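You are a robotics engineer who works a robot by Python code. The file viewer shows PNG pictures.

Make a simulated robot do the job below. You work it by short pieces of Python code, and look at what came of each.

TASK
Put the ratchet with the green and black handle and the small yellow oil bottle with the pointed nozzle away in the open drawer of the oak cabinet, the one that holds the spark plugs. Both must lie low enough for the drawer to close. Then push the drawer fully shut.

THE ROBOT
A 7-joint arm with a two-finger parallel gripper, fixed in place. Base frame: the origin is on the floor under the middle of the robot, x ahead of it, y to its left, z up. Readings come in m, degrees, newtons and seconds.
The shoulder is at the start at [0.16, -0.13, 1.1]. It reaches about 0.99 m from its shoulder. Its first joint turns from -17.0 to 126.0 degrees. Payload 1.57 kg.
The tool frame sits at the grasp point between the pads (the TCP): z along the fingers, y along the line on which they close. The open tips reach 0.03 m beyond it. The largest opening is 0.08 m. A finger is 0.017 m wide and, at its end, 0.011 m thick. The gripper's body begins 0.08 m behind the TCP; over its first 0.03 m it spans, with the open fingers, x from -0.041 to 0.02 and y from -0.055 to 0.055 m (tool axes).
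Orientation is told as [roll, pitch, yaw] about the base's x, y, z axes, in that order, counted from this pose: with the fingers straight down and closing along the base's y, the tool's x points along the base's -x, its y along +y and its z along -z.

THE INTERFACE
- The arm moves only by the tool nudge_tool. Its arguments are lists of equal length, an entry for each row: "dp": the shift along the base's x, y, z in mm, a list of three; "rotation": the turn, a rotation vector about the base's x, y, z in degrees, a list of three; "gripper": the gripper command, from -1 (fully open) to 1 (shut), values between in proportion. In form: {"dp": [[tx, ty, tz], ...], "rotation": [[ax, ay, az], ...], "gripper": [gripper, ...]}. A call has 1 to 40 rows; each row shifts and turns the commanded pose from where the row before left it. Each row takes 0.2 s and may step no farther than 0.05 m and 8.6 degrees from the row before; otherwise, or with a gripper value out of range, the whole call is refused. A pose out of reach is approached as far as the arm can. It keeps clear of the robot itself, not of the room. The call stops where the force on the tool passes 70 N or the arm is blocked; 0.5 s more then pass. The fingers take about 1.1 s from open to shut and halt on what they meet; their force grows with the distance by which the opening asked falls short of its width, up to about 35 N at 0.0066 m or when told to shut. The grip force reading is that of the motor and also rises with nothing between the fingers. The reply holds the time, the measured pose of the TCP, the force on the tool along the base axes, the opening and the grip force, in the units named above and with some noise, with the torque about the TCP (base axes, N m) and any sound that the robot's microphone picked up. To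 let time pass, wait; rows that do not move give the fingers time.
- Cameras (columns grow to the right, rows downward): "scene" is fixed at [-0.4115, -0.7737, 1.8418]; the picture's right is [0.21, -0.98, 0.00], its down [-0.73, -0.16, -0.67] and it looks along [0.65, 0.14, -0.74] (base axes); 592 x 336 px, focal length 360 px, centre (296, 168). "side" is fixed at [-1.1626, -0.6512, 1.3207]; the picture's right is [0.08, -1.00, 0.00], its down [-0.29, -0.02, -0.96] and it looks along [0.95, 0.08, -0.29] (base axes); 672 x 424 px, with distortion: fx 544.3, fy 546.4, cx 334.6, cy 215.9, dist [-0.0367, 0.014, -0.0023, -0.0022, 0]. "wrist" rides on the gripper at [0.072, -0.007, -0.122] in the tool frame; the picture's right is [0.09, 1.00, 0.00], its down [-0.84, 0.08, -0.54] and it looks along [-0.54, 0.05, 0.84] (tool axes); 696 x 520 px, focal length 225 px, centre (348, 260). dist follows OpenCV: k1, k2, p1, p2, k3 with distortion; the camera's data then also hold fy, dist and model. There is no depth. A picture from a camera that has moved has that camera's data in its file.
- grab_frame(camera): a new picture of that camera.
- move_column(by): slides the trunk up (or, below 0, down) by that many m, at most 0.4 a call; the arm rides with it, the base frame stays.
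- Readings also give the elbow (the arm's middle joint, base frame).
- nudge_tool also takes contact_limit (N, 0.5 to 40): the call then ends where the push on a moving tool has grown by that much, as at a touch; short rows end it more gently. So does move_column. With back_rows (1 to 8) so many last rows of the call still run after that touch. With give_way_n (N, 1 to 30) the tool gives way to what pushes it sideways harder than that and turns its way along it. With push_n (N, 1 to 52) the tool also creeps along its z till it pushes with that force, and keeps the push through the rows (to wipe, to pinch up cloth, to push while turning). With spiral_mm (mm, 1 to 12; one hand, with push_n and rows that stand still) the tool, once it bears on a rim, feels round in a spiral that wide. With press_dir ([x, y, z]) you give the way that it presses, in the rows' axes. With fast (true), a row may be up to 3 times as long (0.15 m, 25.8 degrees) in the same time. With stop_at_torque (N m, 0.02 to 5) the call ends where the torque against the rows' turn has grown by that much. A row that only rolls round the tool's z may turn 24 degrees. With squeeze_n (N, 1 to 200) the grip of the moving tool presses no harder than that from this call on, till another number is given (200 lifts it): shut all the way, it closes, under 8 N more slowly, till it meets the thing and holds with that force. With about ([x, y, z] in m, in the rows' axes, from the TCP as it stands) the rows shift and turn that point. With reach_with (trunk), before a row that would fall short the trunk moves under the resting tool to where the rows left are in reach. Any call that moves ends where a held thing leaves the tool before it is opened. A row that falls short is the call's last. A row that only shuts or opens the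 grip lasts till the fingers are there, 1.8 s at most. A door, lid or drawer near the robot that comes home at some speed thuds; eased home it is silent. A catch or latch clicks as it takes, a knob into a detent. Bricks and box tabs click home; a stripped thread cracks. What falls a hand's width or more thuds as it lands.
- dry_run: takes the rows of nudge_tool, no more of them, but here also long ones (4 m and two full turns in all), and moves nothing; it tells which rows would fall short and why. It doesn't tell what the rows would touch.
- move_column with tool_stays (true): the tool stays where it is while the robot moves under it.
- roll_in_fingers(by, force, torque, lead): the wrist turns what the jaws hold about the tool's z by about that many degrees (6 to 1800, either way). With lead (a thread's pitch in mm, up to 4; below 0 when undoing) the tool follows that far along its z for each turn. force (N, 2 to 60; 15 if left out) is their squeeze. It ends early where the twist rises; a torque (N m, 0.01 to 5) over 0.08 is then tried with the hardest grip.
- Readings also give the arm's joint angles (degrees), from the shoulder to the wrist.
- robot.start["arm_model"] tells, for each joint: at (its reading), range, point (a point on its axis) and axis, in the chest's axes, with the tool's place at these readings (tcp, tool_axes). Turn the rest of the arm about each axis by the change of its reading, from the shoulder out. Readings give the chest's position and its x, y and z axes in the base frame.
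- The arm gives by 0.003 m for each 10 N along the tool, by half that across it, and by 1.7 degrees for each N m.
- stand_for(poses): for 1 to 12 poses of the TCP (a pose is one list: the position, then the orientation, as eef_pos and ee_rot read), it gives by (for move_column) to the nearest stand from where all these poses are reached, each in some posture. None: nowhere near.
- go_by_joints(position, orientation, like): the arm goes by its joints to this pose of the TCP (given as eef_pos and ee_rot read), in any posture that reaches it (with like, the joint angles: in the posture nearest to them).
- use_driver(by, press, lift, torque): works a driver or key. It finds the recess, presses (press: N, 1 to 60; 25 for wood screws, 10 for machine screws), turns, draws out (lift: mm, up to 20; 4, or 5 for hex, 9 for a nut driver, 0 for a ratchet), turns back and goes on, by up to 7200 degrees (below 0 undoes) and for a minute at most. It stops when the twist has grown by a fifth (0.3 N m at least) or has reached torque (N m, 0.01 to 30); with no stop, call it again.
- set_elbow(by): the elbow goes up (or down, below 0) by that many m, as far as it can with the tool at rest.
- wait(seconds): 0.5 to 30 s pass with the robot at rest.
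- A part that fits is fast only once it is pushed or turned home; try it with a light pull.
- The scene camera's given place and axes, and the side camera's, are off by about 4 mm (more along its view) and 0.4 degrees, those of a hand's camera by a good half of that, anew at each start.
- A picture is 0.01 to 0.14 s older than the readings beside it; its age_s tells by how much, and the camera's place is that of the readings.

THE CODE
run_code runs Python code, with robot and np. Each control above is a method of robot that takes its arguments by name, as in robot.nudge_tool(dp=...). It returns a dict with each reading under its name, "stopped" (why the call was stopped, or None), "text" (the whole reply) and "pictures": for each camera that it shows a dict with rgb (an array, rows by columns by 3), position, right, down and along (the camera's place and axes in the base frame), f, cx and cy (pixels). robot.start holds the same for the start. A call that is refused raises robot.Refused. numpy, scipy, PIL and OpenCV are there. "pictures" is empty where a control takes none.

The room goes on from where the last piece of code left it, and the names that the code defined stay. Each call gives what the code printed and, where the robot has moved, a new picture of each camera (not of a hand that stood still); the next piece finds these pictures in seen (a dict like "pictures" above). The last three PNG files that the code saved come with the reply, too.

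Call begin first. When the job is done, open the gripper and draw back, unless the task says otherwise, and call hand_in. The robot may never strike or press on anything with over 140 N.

Request:
begin()

```text
The code runs in /workdir/runs/start0.
time: 0.0
eef_pos: [0.7094, -0.0354, 1.1813]
ee_rot: [0.0, 0.0, 0.1]
ft_force: [-0.3, -0.1, 0.4]
wrist_torque: [-0.03, 0.0, -0.01]
grip_width: 0.0802
grasp_force: 0.1
joint angles: [-10.8, 24.1, -1.5, 79.3, 0.6, 76.6, 9.3]
elbow: [0.3552, -0.0966, 1.4517]
trunk travel left (down, up): [-0.675, 0.115]
chest position: [0.1618, -0.0003, 1.0986]
chest axes: [[1.0, -0.0002, -0.0005], [0.0002, 1.0, -0.0003], [0.0005, 0.0003, 1.0]]
at 0 s; pictures: scene, wrist, side
```

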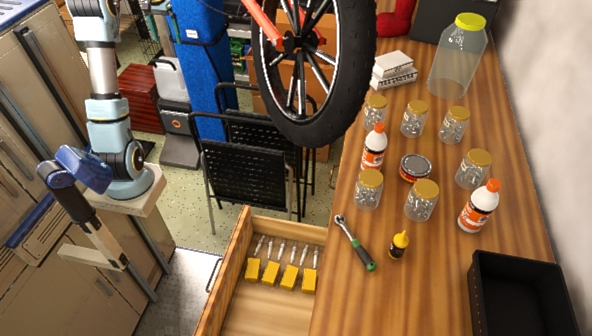

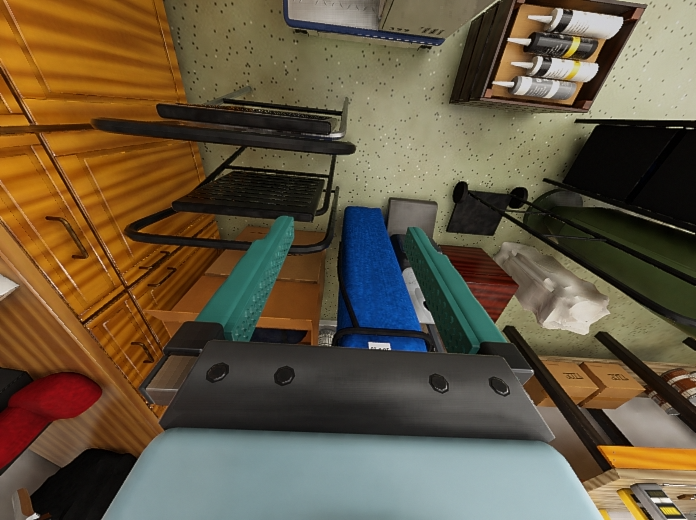

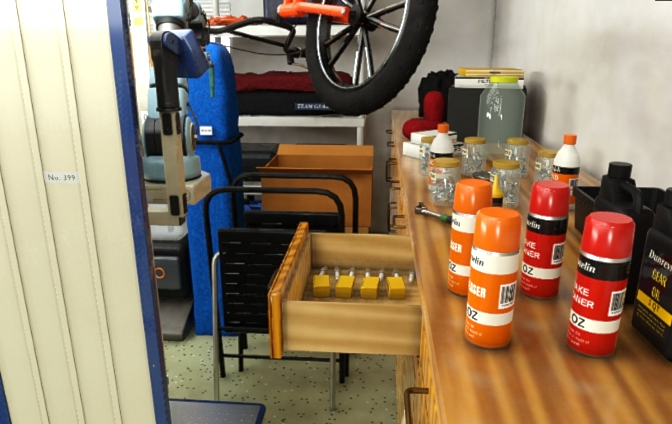

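```python
import numpy as np
from PIL import Image
s=robot.start
for k,v in s.items():
    if k!='pictures': print(k, v)
for c,p in s['pictures'].items():
    print(c,{k:v for k,v in p.items() if k!='rgb'})
def save(img,name,box=None,scale=2):
    im=Image.fromarray(img)
    if box: im=im.crop(box)
    im=im.resize((int(im.width*scale),int(im.height*scale)),Image.LANCZOS)
    im.save(name)
save(s['pictures']['scene']['rgb'],'a.png',scale=2.5)
save(s['pictures']['side']['rgb'],'b.png',scale=2.2)
```

```text
stopped None
text time: 0.0
eef_pos: [0.7094, -0.0354, 1.1813]
ee_rot: [0.0, 0.0, 0.1]
ft_force: [-0.3, -0.1, 0.4]
wrist_torque: [-0.03, 0.0, -0.01]
grip_width: 0.0802
grasp_force: 0.1
joint angles: [-10.8, 24.1, -1.5, 79.3, 0.6, 76.6, 9.3]
elbow: [0.3552, -0.0966, 1.4517]
trunk travel left (down, up): [-0.675, 0.115]
chest position: [0.1618, -0.0003, 1.0986]
chest axes: [[1.0, -0.0002, -0.0005], [0.0002, 1.0, -0.0003], [0.0005, 0.0003, 1.0]]
time 0.0
eef_pos [0.7094, -0.0354, 1.1813]
ee_rot [0.0, 0.0, 0.1]
ft_force [-0.3, -0.1, 0.4]
wrist_torque [-0.03, 0.0, -0.01]
grip_width 0.0802
grasp_force 0.1
joint angles [-10.8, 24.1, -1.5, 79.3, 0.6, 76.6, 9.3]
elbow [0.3552, -0.0966, 1.4517]
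trunk travel left (down, up) [-0.675, 0.115]
chest position [0.1618, -0.0003, 1.0986]
chest axes [[1.0, -0.0002, -0.0005], [0.0002, 1.0, -0.0003], [0.0005, 0.0003, 1.0]]
arm_model {'at': [-10.81, 24.11, -1.54, 79.32, 0.64, 76.57, 9.29], 'range': [[-15.0, 124.0], [-18.0, 155.0], [-147.0, 147.0], [2.0, 147.0], [-164.0, 164.0], [-115.0, 115.0], [-172.0, 172.0]], 'point': [[-0.0005, -0.1303, -0.0996], [-0.0006, -0.1303, 0.0004], [0.0478, -0.1211, 0.1108], [0.196, -0.0939, 0.3523], [0.3146, -0.0741, 0.3638], [0.5478, -0.0361, 0.3076], [0.5479, -0.0361, 0.2376]], 'axis': [[0.0005, 0.0003, -1.0], [-0.1876, 0.9823, 0.0002], [0.4007, 0.0764, 0.913], [-0.1633, 0.9865, -0.0108], [0.9602, 0.1564, -0.2315], [-0.1608, 0.987, 0.0], [0.0007, 0.0001, -1.0]], 'slides': [False, False, False, False, False, False, False], 'tcp': [0.548, -0.0361, 0.0826], 'tool_axes': [[-1.0, 0.0006, -0.0007], [0.0006, 1.0, 0.0001], [0.0007, 0.0001, -1.0]]}
scene {'position': array([-0.4115, -0.7737,  1.8418]), 'right': array([ 0.2104, -0.9776,  0.    ]), 'down': array([-0.7278, -0.1566, -0.6677]), 'along': array([ 0.6528,  0.1405, -0.7444]), 'f': 359.8, 'cx': 296.0, 'cy': 168.0, 'age_s': 0.035}
wrist {'position': array([ 0.6369, -0.0427,  1.302 ]), 'right': array([-9.190e-02,  9.957e-01, -2.000e-04]), 'down': array([0.8362, 0.0773, 0.5429]), 'along': array([ 0.5406,  0.0497, -0.8398]), 'f': 224.9, 'cx': 348.0, 'cy': 260.0, 'age_s': 0.031}
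side {'position': array([-1.1626, -0.6512,  1.3207]), 'right': array([ 0.0798, -0.9968,  0.    ]), 'down': array([-0.2934, -0.0235, -0.9557]), 'along': array([ 0.9527,  0.0763, -0.2943]), 'f': 544.3, 'cx': 334.6, 'cy': 215.9, 'fy': 546.4, 'dist': array([-0.0367,  0.014 , -0.0023, -0.0022,  0.    ]), 'model': 'radial', 'age_s': 0.024}
at 0 s; pictures: a.png, b.png
```

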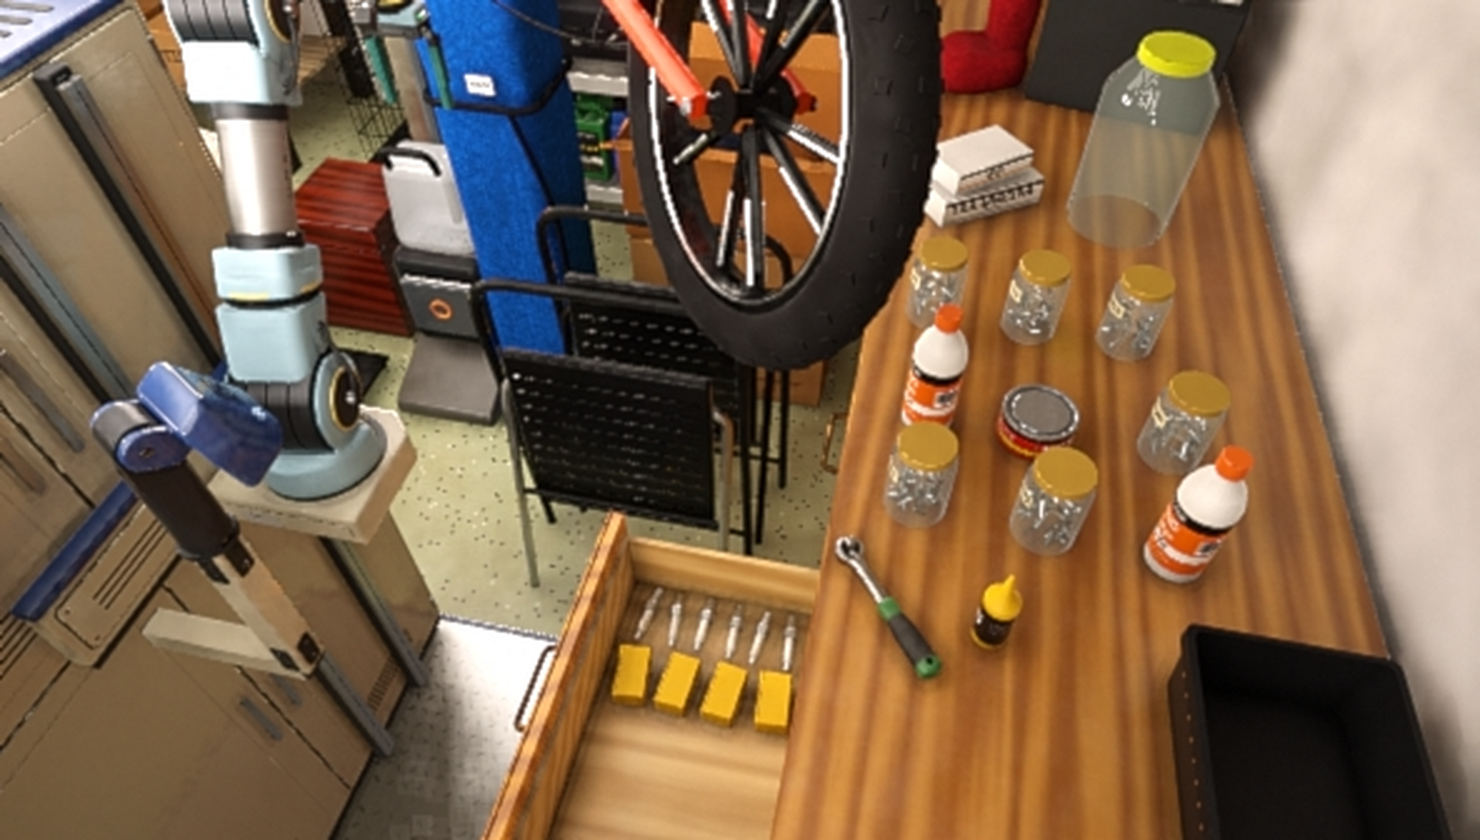

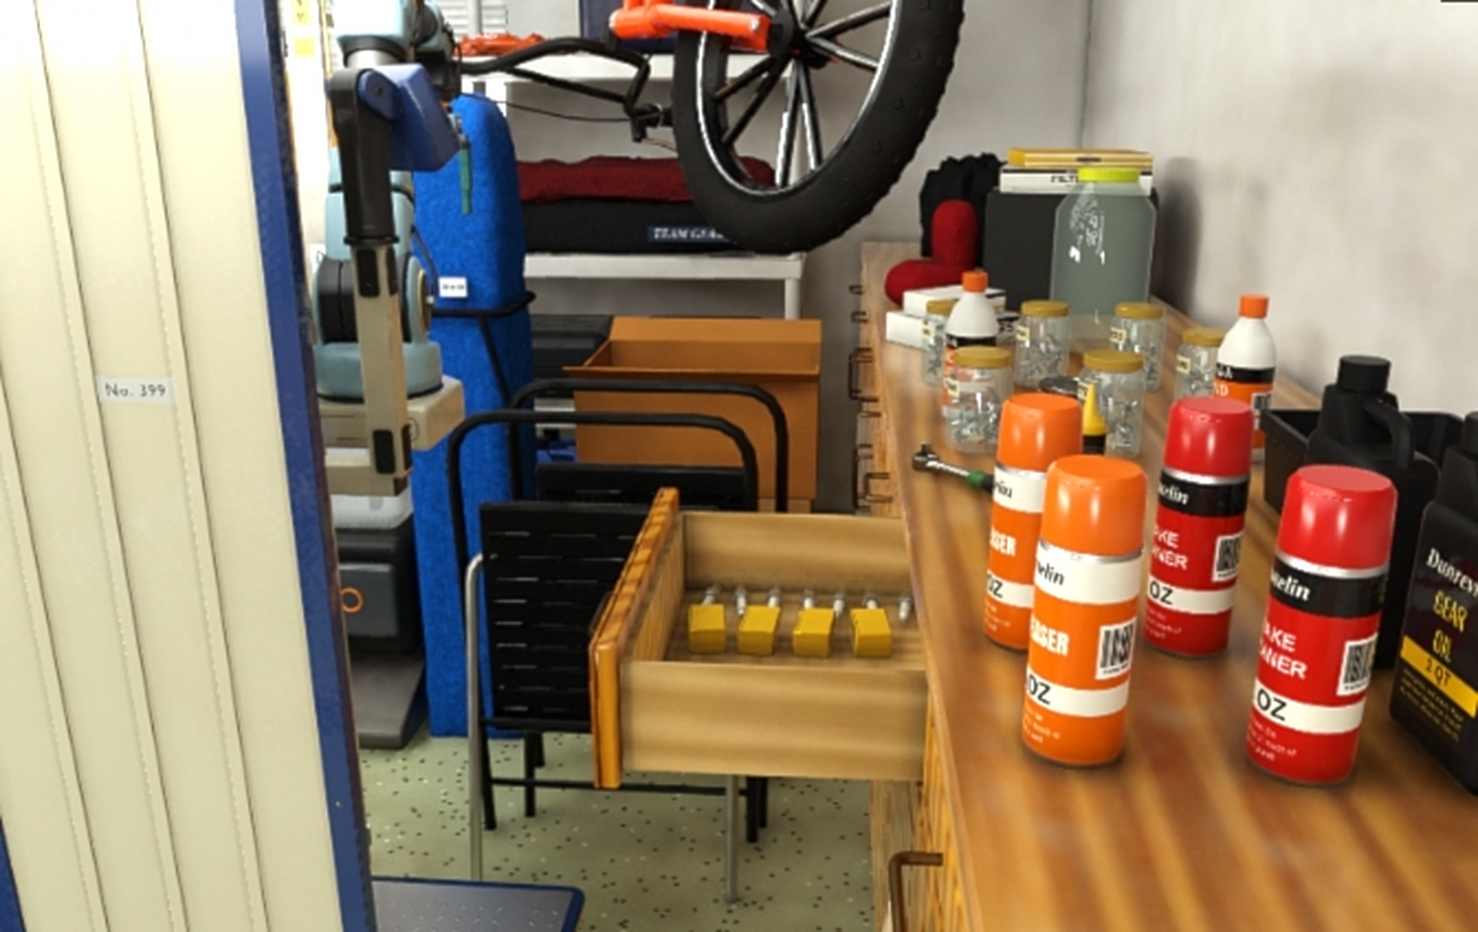

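```python
import cv2
from scipy.spatial.transform import Rotation as Rot
def ray(p,u,v):
    if 'dist' in p:
        K=np.array([[p['f'],0,p['cx']],[0,p.get('fy',p['f']),p['cy']],[0,0,1.]])
        x,y=cv2.undistortPoints(np.array([[[u,v]]],float),K,np.array(p['dist'],float))[0,0]
    else:
        x=(u-p['cx'])/p['f']; y=(v-p['cy'])/p['f']
    d=x*np.array(p['right'])+y*np.array(p['down'])+np.array(p['along'])
    return np.array(p['position'],float), d/np.linalg.norm(d)
def tri(*obs):
    A=np.zeros((3,3));b=np.zeros(3);R=[]
    for p,u,v in obs:
        o,d=ray(p,u,v);M=np.eye(3)-np.outer(d,d);A+=M;b+=M@o;R.append((o,M))
    X=np.linalg.solve(A,b)
    return X.round(4),[round(float(np.linalg.norm(M@(X-o))),4) for o,M in R]
def onz(p,u,v,z):
    o,d=ray(p,u,v);return (o+d*(z-o[2])/d[2]).round(4)
def onax(p,u,v,ax,val):
    o,d=ray(p,u,v);return (o+d*(val-o[ax])/d[ax]).round(4)
def proj(p,X):
    r=np.array(X,float)-p['position'];z=r@p['along'];x=r@p['right']/z;y=r@p['down']/z
    if 'dist' in p:
        k1,k2,p1,p2,k3=p['dist'];r2=x*x+y*y;k=1+k1*r2+k2*r2**2+k3*r2**3
        x,y=x*k+2*p1*x*y+p2*(r2+2*x*x),y*k+p1*(r2+2*y*y)+2*p2*x*y
    return np.array([x*p['f']+p['cx'],y*p.get('fy',p['f'])+p['cy']]).round(1)
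S0=s['pictures']['scene'];D0=s['pictures']['side']
def T(a,b): return tri((S0,a[0]/2.5,a[1]/2.5),(D0,b[0]/2.2,b[1]/2.2))
print('ratchet head',T((850,548),(925,457)))
print('bottle tip',T((1011,577),(1091,388)))
print('drawer front far top',T((617,514),(668,489)))
print('wheel bottom',T((790,350),(790,240)))
print('hub',T((735,103),(790,35)))
print('fork end',T((695,103),(760,32)))
print('jar1 lid',T((927,444),(981,355)))
print('jar2 lid',T((1066,470),(1112,358)))
print('bottle white1 cap',T((950,312),(974,273)))
print('bottle white2 cap',T((1235,457),(1254,298)))
print('box1',T((634,646),(708,606)),T((775,672),(871,611)))
print('far wall top at counter',T((820,572),(905,520)))
print('chair top left',T((480,288),(460,425)))
for P in [(0.7094,-0.0354,1.1813),(0.16,-0.13,1.1)]: print(proj(S0,P)*2.5,proj(D0,P)*2.2)
save(S0['rgb'],'a.png',(290,160,450,300),7)
save(D0['rgb'],'b.png',(260,150,540,380),5)
```

```text
ratchet head (array([ 0.2198, -0.7709,  0.921 ]), [0.0043, 0.0043])
bottle tip (array([ 0.1478, -0.9423,  1.0252]), [0.0035, 0.0035])
drawer front far top (array([ 0.2478, -0.4582,  0.8633]), [0.0054, 0.0054])
wheel bottom (array([ 0.3013, -0.6379,  1.1611]), [0.0388, 0.0388])
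hub (array([ 0.3755, -0.5966,  1.4013]), [0.0028, 0.0028])
fork end (array([ 0.3624, -0.5607,  1.4041]), [0.0025, 0.0025])
jar1 lid (array([ 0.3133, -0.8412,  1.0266]), [0.0041, 0.0041])
jar2 lid (array([ 0.3067, -1.0007,  1.0274]), [0.0048, 0.0048])
bottle white1 cap (array([ 0.462 , -0.8451,  1.1074]), [0.0049, 0.0049])
bottle white2 cap (array([ 0.2936, -1.1562,  1.1052]), [0.0028, 0.0028])
box1 (array([ 0.1131, -0.5175,  0.767 ]), [0.0012, 0.0012]) (array([ 0.1166, -0.7054,  0.7657]), [0.0006, 0.0006])
far wall top at counter (array([ 0.2301, -0.7444,  0.8384]), [0.0024, 0.0024])
chair top left (array([ 0.6998, -0.0553,  0.8162]), [0.009, 0.009])
[410.75  87.5 ] [439.12 198.66]
[289.25 401.  ] [373.34 308.22]
at 0 s; pictures: a.png, b.png
```

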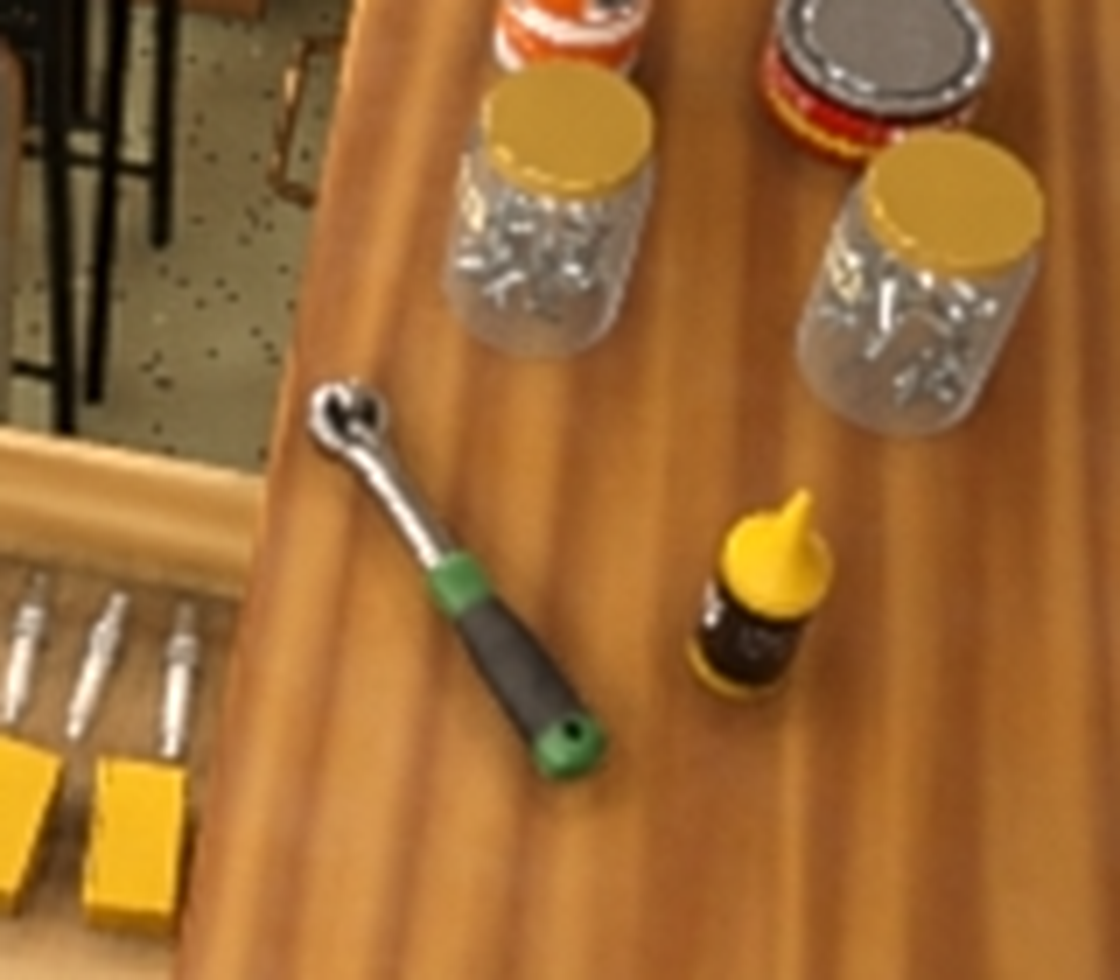

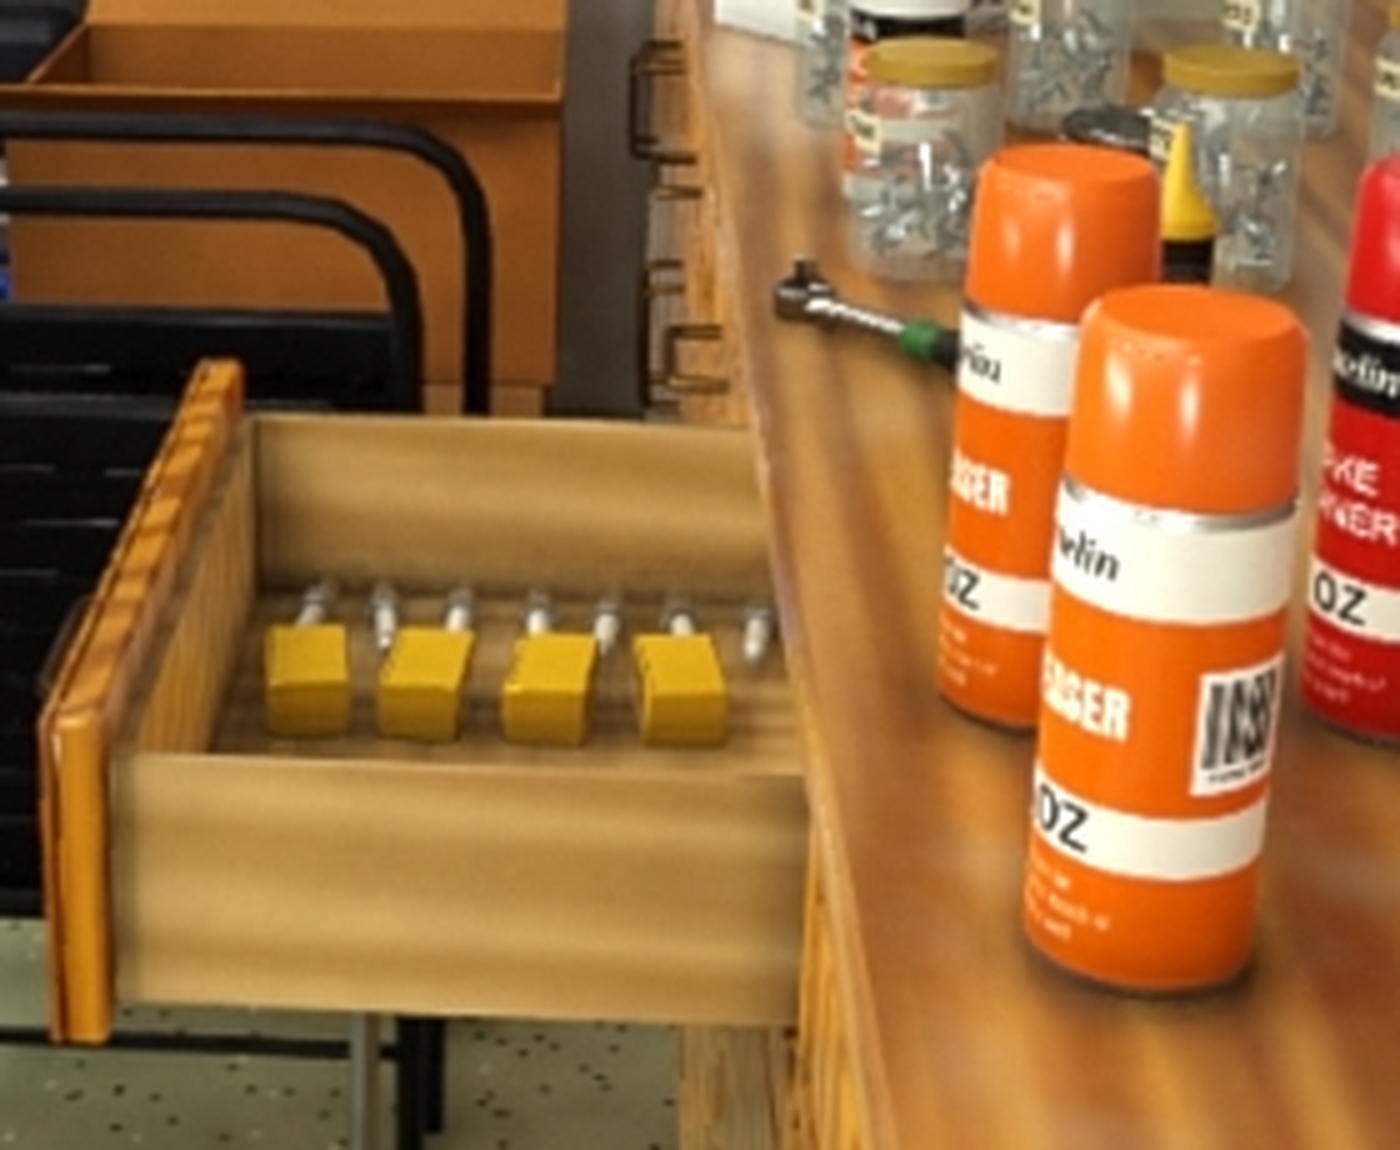

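```python
save(S0['rgb'],'a.png',(120,0,400,170),5)
save(D0['rgb'],'b.png',(130,0,460,150),4.5)
save(s['pictures']['wrist']['rgb'],'c.png',None,1.8)
```

```text
at 0 s; pictures: a.png, b.png, c.png
```

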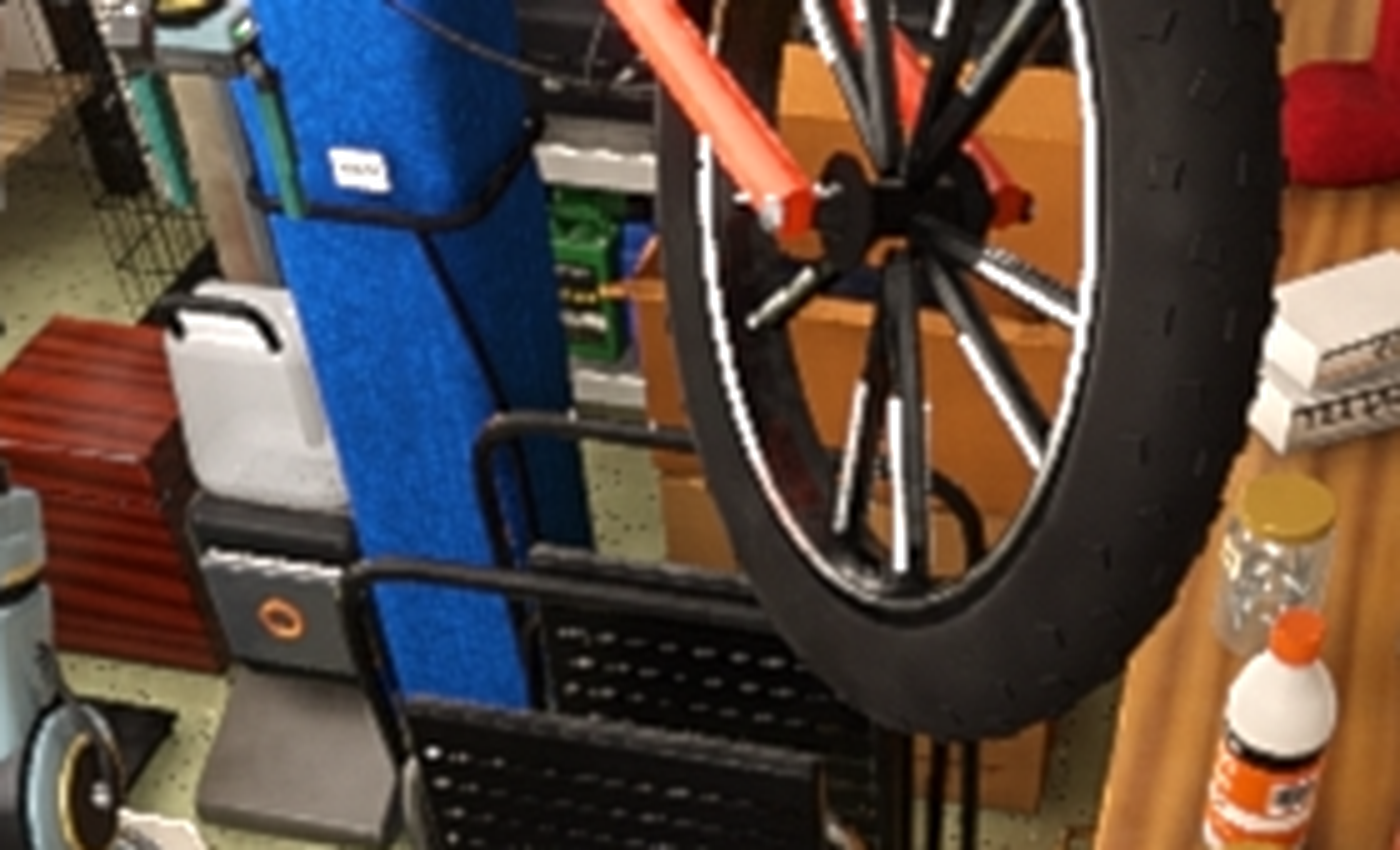

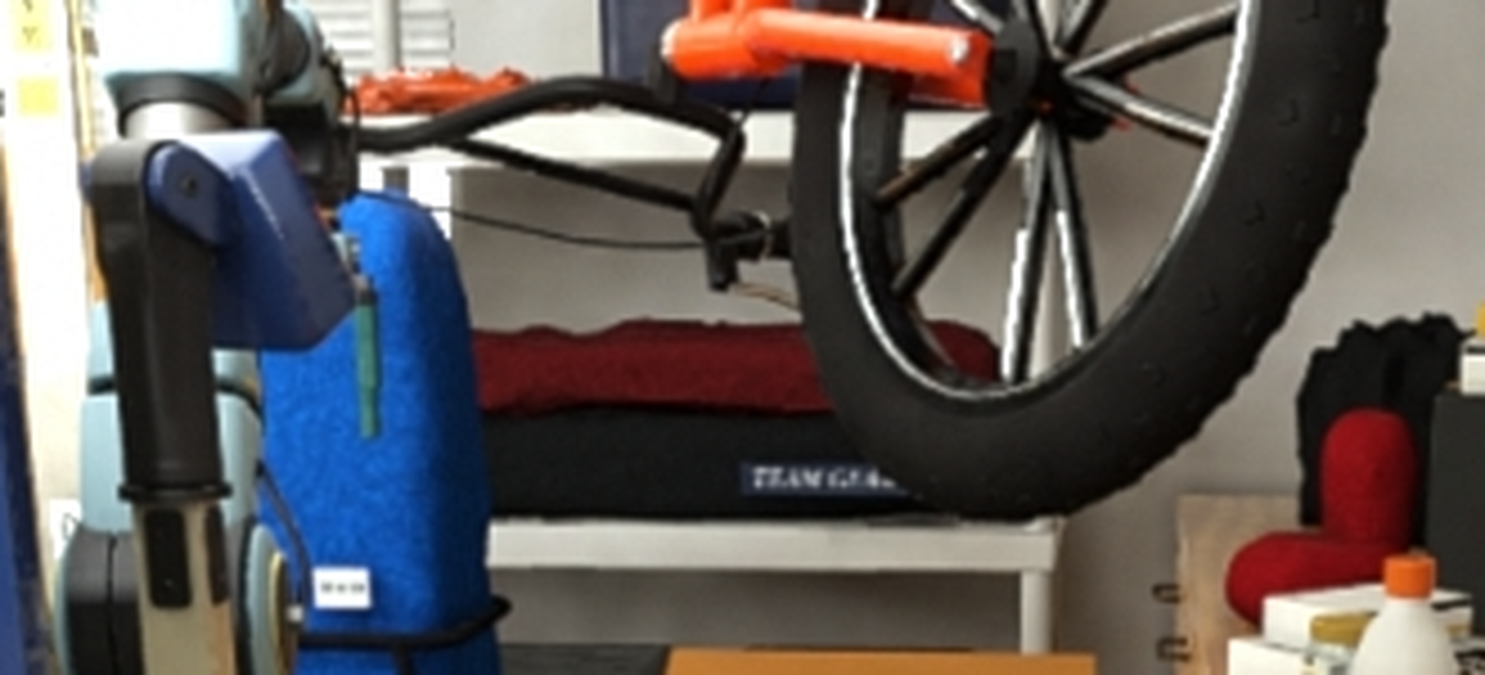

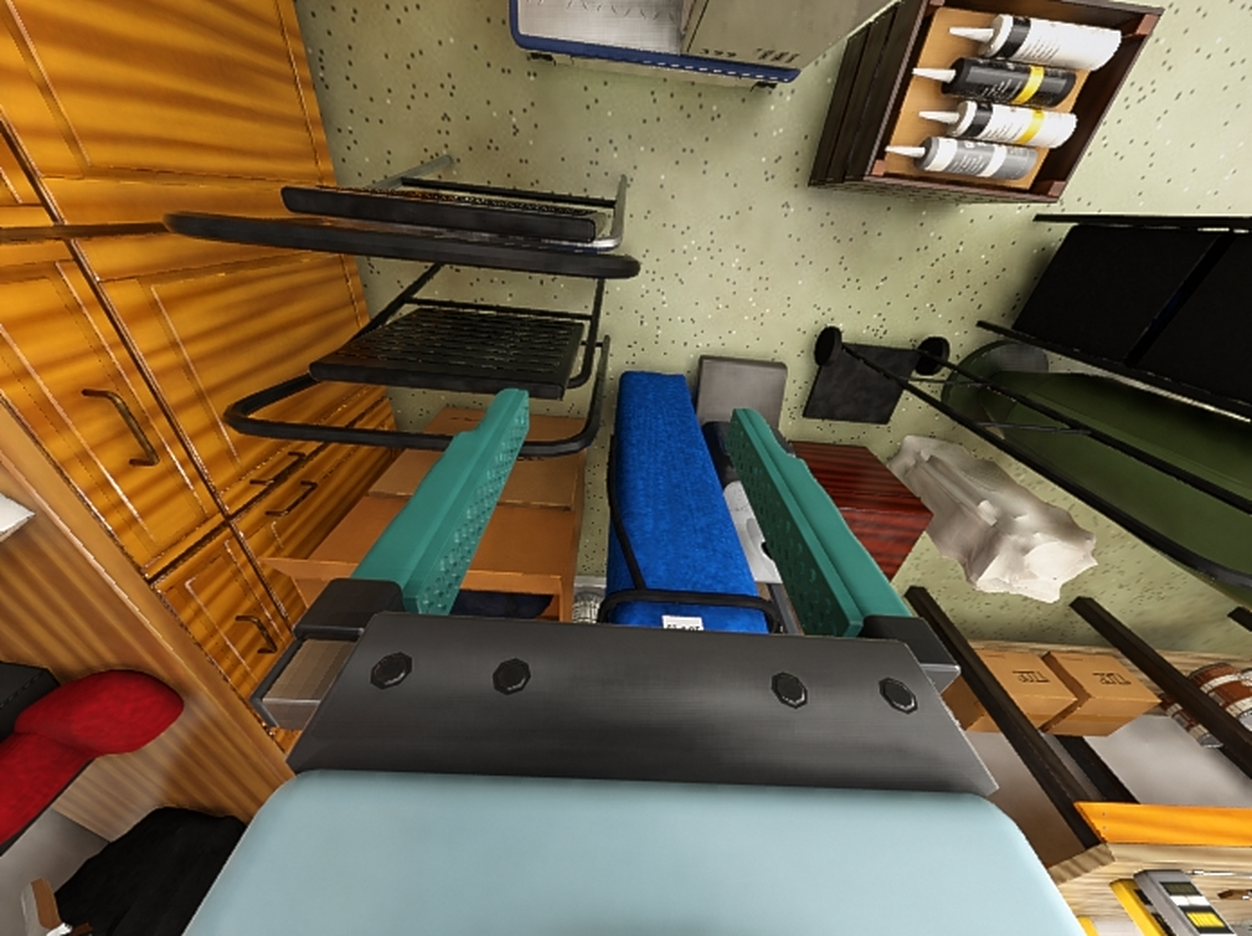

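```python
from scipy.optimize import least_squares
sp=[(1280,100),(1278,300),(1240,470),(1170,610),(1080,705),(960,738),(860,715),(770,630),(700,480),(662,280),(658,150)]
dp_=[(1385,20),(1365,170),(1300,340),(1200,450),(1100,505),(1020,520),(930,505),(860,440),(805,320),(790,200),(798,80)]
rays=[ray(S0,120+u/5,v/5) for u,v in sp]+[ray(D0,130+u/4.5,v/4.5) for u,v in dp_]
print(tri((S0,274,42),(D0,342.9,10.4)),tri((S0,325,41),(D0,380,27)))
def circ(c,az,el,R,n=360):
    nn=np.array([np.cos(az)*np.cos(el),np.sin(az)*np.cos(el),np.sin(el)]);a=np.cross(nn,[0,0,1]);a/=np.linalg.norm(a);b=np.cross(nn,a)
    t=np.linspace(0,2*np.pi,n,endpoint=False)
    return c+R*(np.outer(np.cos(t),a)+np.outer(np.sin(t),b))
def res(x):
    C=circ(x[:3],x[3],x[4],x[5],1440);out=[]
    for o,d in rays:
        r=C-o;out.append(np.linalg.norm(r-np.outer(r@d,d),axis=1).min()-x[6])
    out.append((x[6]-0.045)*0.3)
    out+=list((proj_nr(S0,x[:3])-np.array([300,41.5]))*0.002)
    return out
def proj_nr(p,X):
    r=np.array(X,float)-p['position'];z=r@p['along'];return np.array([r@p['right']/z*p['f']+p['cx'],r@p['down']/z*p['f']+p['cy']])
f=least_squares(res,[0.39,-0.61,1.39,-0.9,0,0.24,0.045],diff_step=1e-3)
print(f.x.round(3),np.round(f.fun,3))
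W=f.x.copy();WC=circ(W[:3],W[3],W[4],W[5],120)
print(WC[::10].round(3))
am=s['arm_model'];q0=np.array(am['at']);P0=np.array(am['point']);A0=np.array(am['axis'])
def fk(q,chest):
    Rm=np.eye(3);t=np.zeros(3);pts=[]
    for i in range(7):
        pts.append(Rm@P0[i]+t)
        a=A0[i]/np.linalg.norm(A0[i]);Ri=Rot.from_rotvec(a*np.radians(q[i]-q0[i])).as_matrix()
        t=Rm@(P0[i]-Ri@P0[i])+t;Rm=Rm@Ri
    pts.append(Rm@np.array(am['tcp'])+t)
    return np.array(pts)+np.array(chest),Rm@np.array(am['tool_axes']).T
print(fk(q0,s['chest position']))
```

```text
(array([ 0.3417, -0.5559,  1.4129]), [0.0032, 0.0032]) (array([ 0.4422, -0.658 ,  1.3748]), [0.0081, 0.0081])
[ 0.385 -0.611  1.398 -0.918 -0.191  0.219  0.044] [-0.001  0.002  0.002  0.001  0.001 -0.002  0.001  0.002  0.001 -0.003
 -0.007 -0.006 -0.     0.006  0.001 -0.004 -0.004  0.001  0.     0.003
  0.003  0.003 -0.    -0.001 -0.001]
[[ 0.211 -0.744  1.398]
 [ 0.221 -0.71   1.29 ]
 [ 0.276 -0.649  1.211]
 [ 0.36  -0.578  1.183]
 [ 0.45  -0.516  1.211]
 [ 0.523 -0.479  1.29 ]
 [ 0.559 -0.478  1.398]
 [ 0.548 -0.513  1.505]
 [ 0.494 -0.573  1.584]
 [ 0.41  -0.644  1.613]
 [ 0.32  -0.707  1.584]
 [ 0.247 -0.743  1.505]]
(array([[ 0.1613, -0.1306,  0.999 ],
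       [ 0.1612, -0.1306,  1.099 ],
       [ 0.2096, -0.1214,  1.2094],
       [ 0.3578, -0.0942,  1.4509],
       [ 0.4764, -0.0744,  1.4624],
       [ 0.7096, -0.0364,  1.4062],
       [ 0.7097, -0.0364,  1.3362],
       [ 0.7098, -0.0364,  1.1812]]), array([[-1.e+00,  6.e-04,  7.e-04],
       [ 6.e-04,  1.e+00,  1.e-04],
       [-7.e-04,  1.e-04, -1.e+00]]))
at 0 s; pictures: none, as the robot has not moved
```

```python
R0=np.diag([-1.,1,-1])
def Rof(e): return Rot.from_euler('xyz',e,degrees=True).as_matrix()@R0
def eof(R): return Rot.from_matrix(R@R0.T).as_euler('xyz',degrees=True)
last=s; G=-1.0
def segpts(a,b,n=12): return a+np.outer(np.linspace(0,1,n),b-a)
def wheel_clear(q,chest):
    P,Rt=fk(q,chest)
    pts=np.vstack([segpts(P[1],P[3]),segpts(P[3],P[4]),segpts(P[4],P[5]),segpts(P[5],P[7]-Rt[:,2]*0.08)])
    d=np.linalg.norm(pts[:,None]-WC[None],axis=2).min(1)
    return round(float(d.min()-0.044-0.055),3),pts[d.argmin()].round(3)
def show(r):
    global last
    last=r
    print('t',r['time'],'pos',r['eef_pos'],'rot',r['ee_rot'],'F',r['ft_force'],'T',r['wrist_torque'],'w',r['grip_width'],'gf',r['grasp_force'],'stopped',r['stopped'])
    print('   q',r['joint angles'],'elbow',r['elbow'],'chest z',r['chest position'][2],'wheel',wheel_clear(r['joint angles'],r['chest position']))
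    extra=[l for l in r['text'].split('\n') if l.split(':')[0] not in ('time','eef_pos','ee_rot','ft_force','wrist_torque','grip_width','grasp_force','joint angles','elbow','trunk travel left (down, up)','chest position','chest axes')]
    if extra: print('   ',extra)
    return r
def rows(pos=None,R=None,g=None,step=0.02,astep=5):
    p=np.array(last['eef_pos']);Rc=Rof(last['ee_rot'])
    d=np.zeros(3) if pos is None else np.array(pos)-p
    rv=np.zeros(3) if R is None else Rot.from_matrix(R@Rc.T).as_rotvec(degrees=True)
    n=int(max(1,np.ceil(np.linalg.norm(d)/step),np.ceil(np.linalg.norm(rv)/astep)))
    return dict(dp=[(d*1000/n).tolist()]*n,rotation=[(rv/n).tolist()]*n,gripper=[G if g is None else g]*n)
def go(pos=None,R=None,g=None,step=0.02,astep=5,**kw):
    global G
    a=rows(pos,R,g,step,astep)
    if g is not None: G=g
    return show(robot.nudge_tool(**a,**kw))
def dry(pos=None,R=None,step=0.02,astep=5):
    r=robot.dry_run(**rows(pos,R,None,step,astep));print(r['text']);return r
dry([0.47,-0.08,1.15])
go([0.47,-0.08,1.15],Rof([0,0,0]))
```

```text
every row is in reach
t 3.1 pos [0.4682, -0.0791, 1.1494] rot [0.0, -0.1, 0.0] F [0.1, 0.3, 0.1] T [0.01, 0.0, 0.01] w 0.0802 gf 0.1 stopped None
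   q [-2.4, -8.9, 6.2, 126.0, 1.1, 62.8, 8.0] elbow [0.1372, -0.1268, 1.5032] chest z 1.099 wheel (0.302, array([ 0.469, -0.08 ,  1.323]))
    ["joints allow a turn about the tool's z of: [170.0, -180.0]"]
at 3 s; pictures: scene, wrist, side
```

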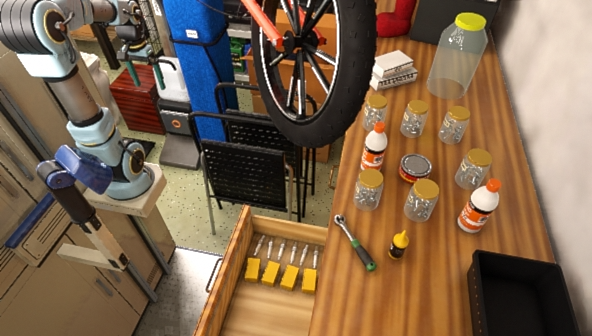

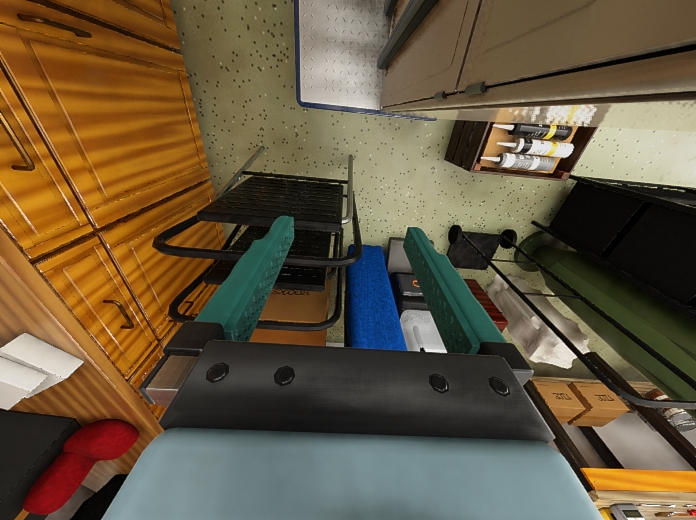

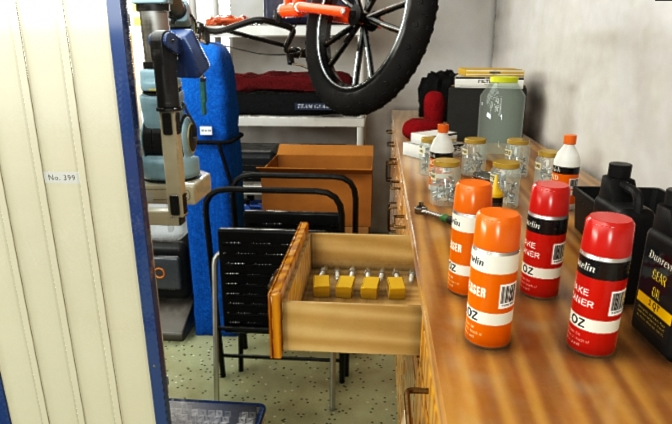

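```python
show(robot.move_column(by=-0.17))
SH=np.array([0.161,-0.13])
def arc_rows(a1,r1,z1,yaw1,n):
    p=np.array(last['eef_pos']);v=p[:2]-SH;a0=np.degrees(np.arctan2(v[1],v[0]));r0=np.linalg.norm(v)
    pts=[np.r_[SH+(r0+(r1-r0)*t)*np.array([np.cos(np.radians(a0+(a1-a0)*t)),np.sin(np.radians(a0+(a1-a0)*t))]),p[2]+(z1-p[2])*t] for t in np.linspace(0,1,n+1)]
    rv=Rot.from_matrix(Rof([0,0,yaw1])@Rof(last['ee_rot']).T).as_rotvec(degrees=True)
    return dict(dp=(np.diff(pts,axis=0)*1000).tolist(),rotation=[(rv/n).tolist()]*n,gripper=[G]*n)
a=arc_rows(-35,0.29,0.98,-40,14)
print(robot.dry_run(**a)['text'])
show(robot.nudge_tool(**a));
```

```text
t 5.7 pos [0.4689, -0.0796, 0.9808] rot [0.0, 0.0, 0.0] F [0.1, 0.1, 0.2] T [0.02, 0.01, -0.02] w 0.0802 gf 0.1 stopped None
   q [-2.8, -8.8, 5.8, 126.0, 1.0, 62.7, 8.1] elbow [0.1368, -0.1249, 1.3321] chest z 0.93 wheel (0.311, array([ 0.429, -0.085,  1.226]))
every row is in reach
t 9.0 pos [0.3984, -0.2938, 0.9784] rot [0.1, 0.1, -40.0] F [-1.1, -0.1, 0.1] T [0.01, 0.0, -0.05] w 0.0802 gf 0.1 stopped None
   q [18.0, -12.5, -14.3, 129.4, -3.2, 62.8, 9.5] elbow [0.1087, -0.123, 1.3312] chest z 0.9299 wheel (0.123, array([ 0.397, -0.296,  1.203]))
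    ["joints allow a turn about the tool's z of: [170.0, -190.0]"]
at 9 s; pictures: scene, wrist, side
```

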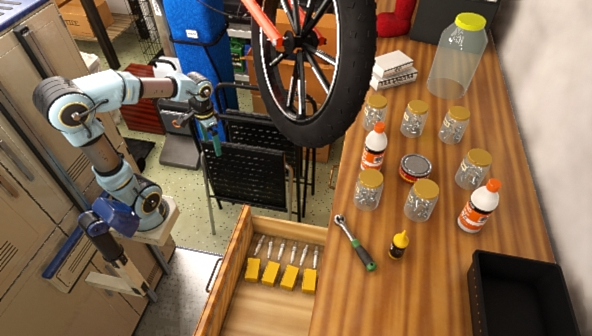

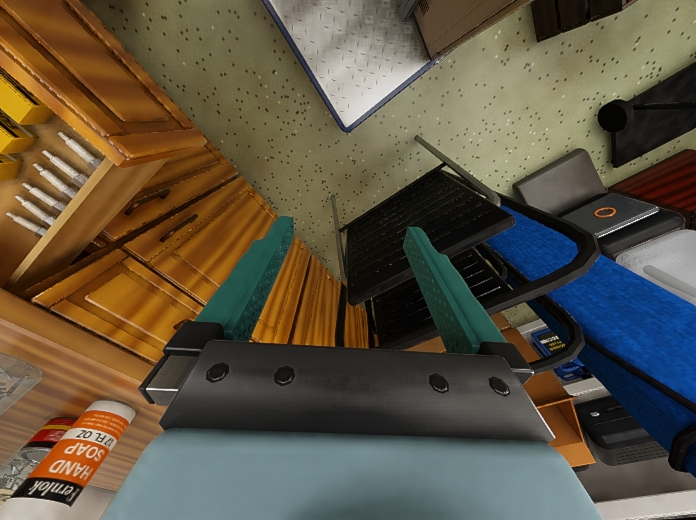

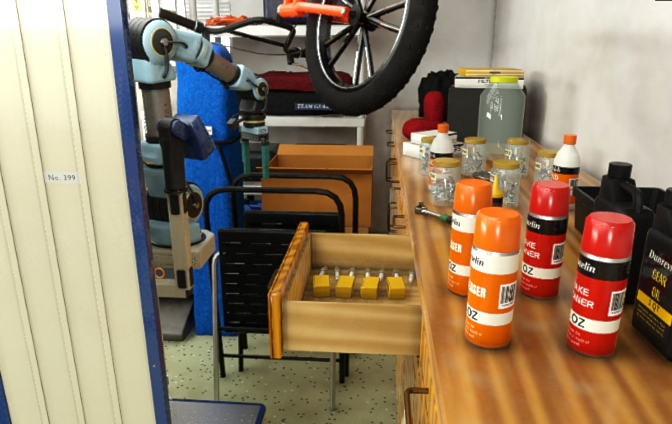

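```python
a=arc_rows(-70,0.29,0.98,-70,12)
print(robot.dry_run(**a)['text'])
show(robot.nudge_tool(**a))
a=arc_rows(-103,0.36,0.98,-90,14)
print(robot.dry_run(**a)['text'])
show(robot.nudge_tool(**a));
```

```text
every row is in reach
t 11.7 pos [0.2602, -0.4056, 0.9806] rot [0.2, -0.2, -70.2] F [0.6, 0.5, 0.5] T [0.01, 0.0, 0.0] w 0.0802 gf 0.2 stopped None
   q [34.2, -14.0, -30.2, 128.9, -7.6, 63.2, 10.0] elbow [0.0959, -0.11, 1.3295] chest z 0.93 wheel (0.101, array([ 0.258, -0.405,  1.178]))
    ["joints allow a turn about the tool's z of: [170.0, -190.0]"]
every row is in reach
t 14.9 pos [0.0807, -0.4804, 0.98] rot [-0.2, 0.3, -89.6] F [-0.2, 0.5, 0.3] T [0.0, -0.01, 0.02] w 0.0802 gf 0.0 stopped None
   q [46.8, -3.7, -53.7, 119.3, -3.6, 63.2, -9.1] elbow [0.1359, -0.1478, 1.3351] chest z 0.9286 wheel (0.159, array([ 0.08 , -0.482,  1.205]))
    ["joints allow a turn about the tool's z of: [180.0, -180.0]"]
at 15 s; pictures: scene, wrist, side
```

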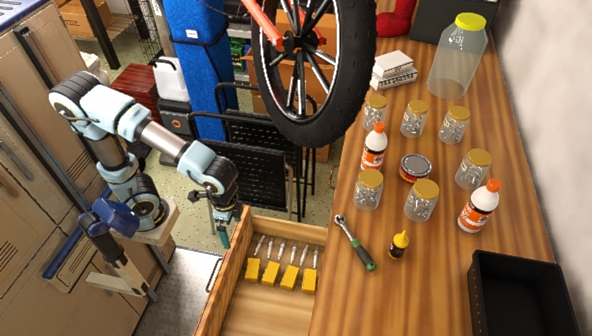

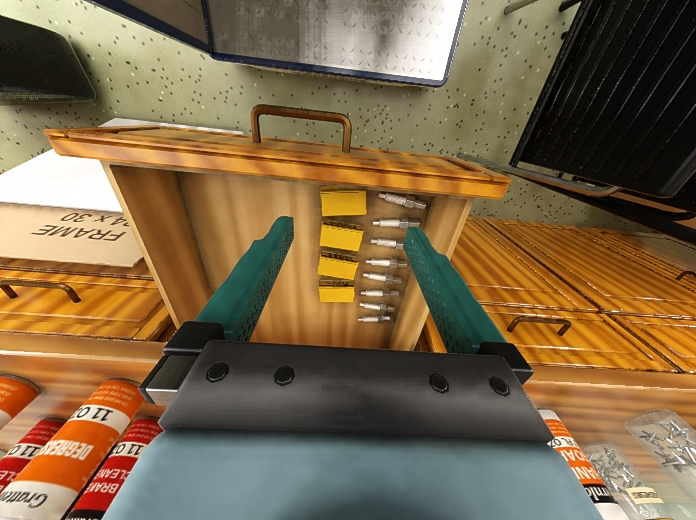

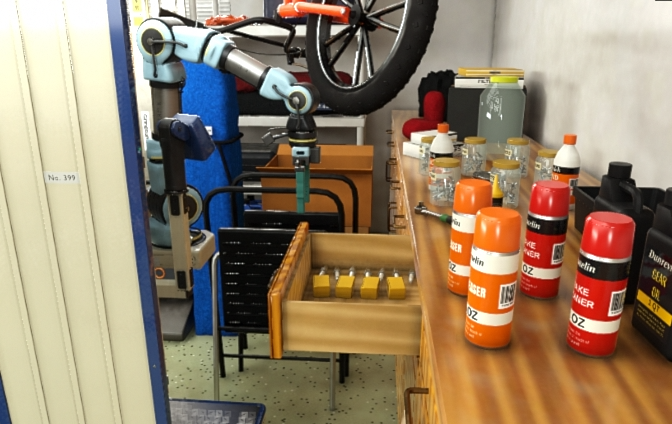

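```python
W1=seen['wrist'];S1=seen['scene'];D1=seen['side']
save(W1['rgb'],'a.png',(0,60,560,400),2.6)
dry([0.03,-0.62,0.98],Rof([0,0,-90]))
go([0.03,-0.62,0.98],Rof([0,0,-90]));
```

```text
every row is in reach
t 17.5 pos [0.0307, -0.6192, 0.9812] rot [-0.1, -0.1, -90.2] F [-0.5, 0.0, 0.4] T [0.0, -0.01, 0.0] w 0.0802 gf 0.1 stopped None
   q [65.5, 25.0, -53.3, 94.1, 20.9, 71.4, -32.9] elbow [0.2119, -0.3171, 1.2852] chest z 0.9282 wheel (0.114, array([ 0.065, -0.567,  1.226]))
    ["joints allow a turn about the tool's z of: [240.0, -150.0]"]
at 18 s; pictures: scene, wrist, side, a.png
```

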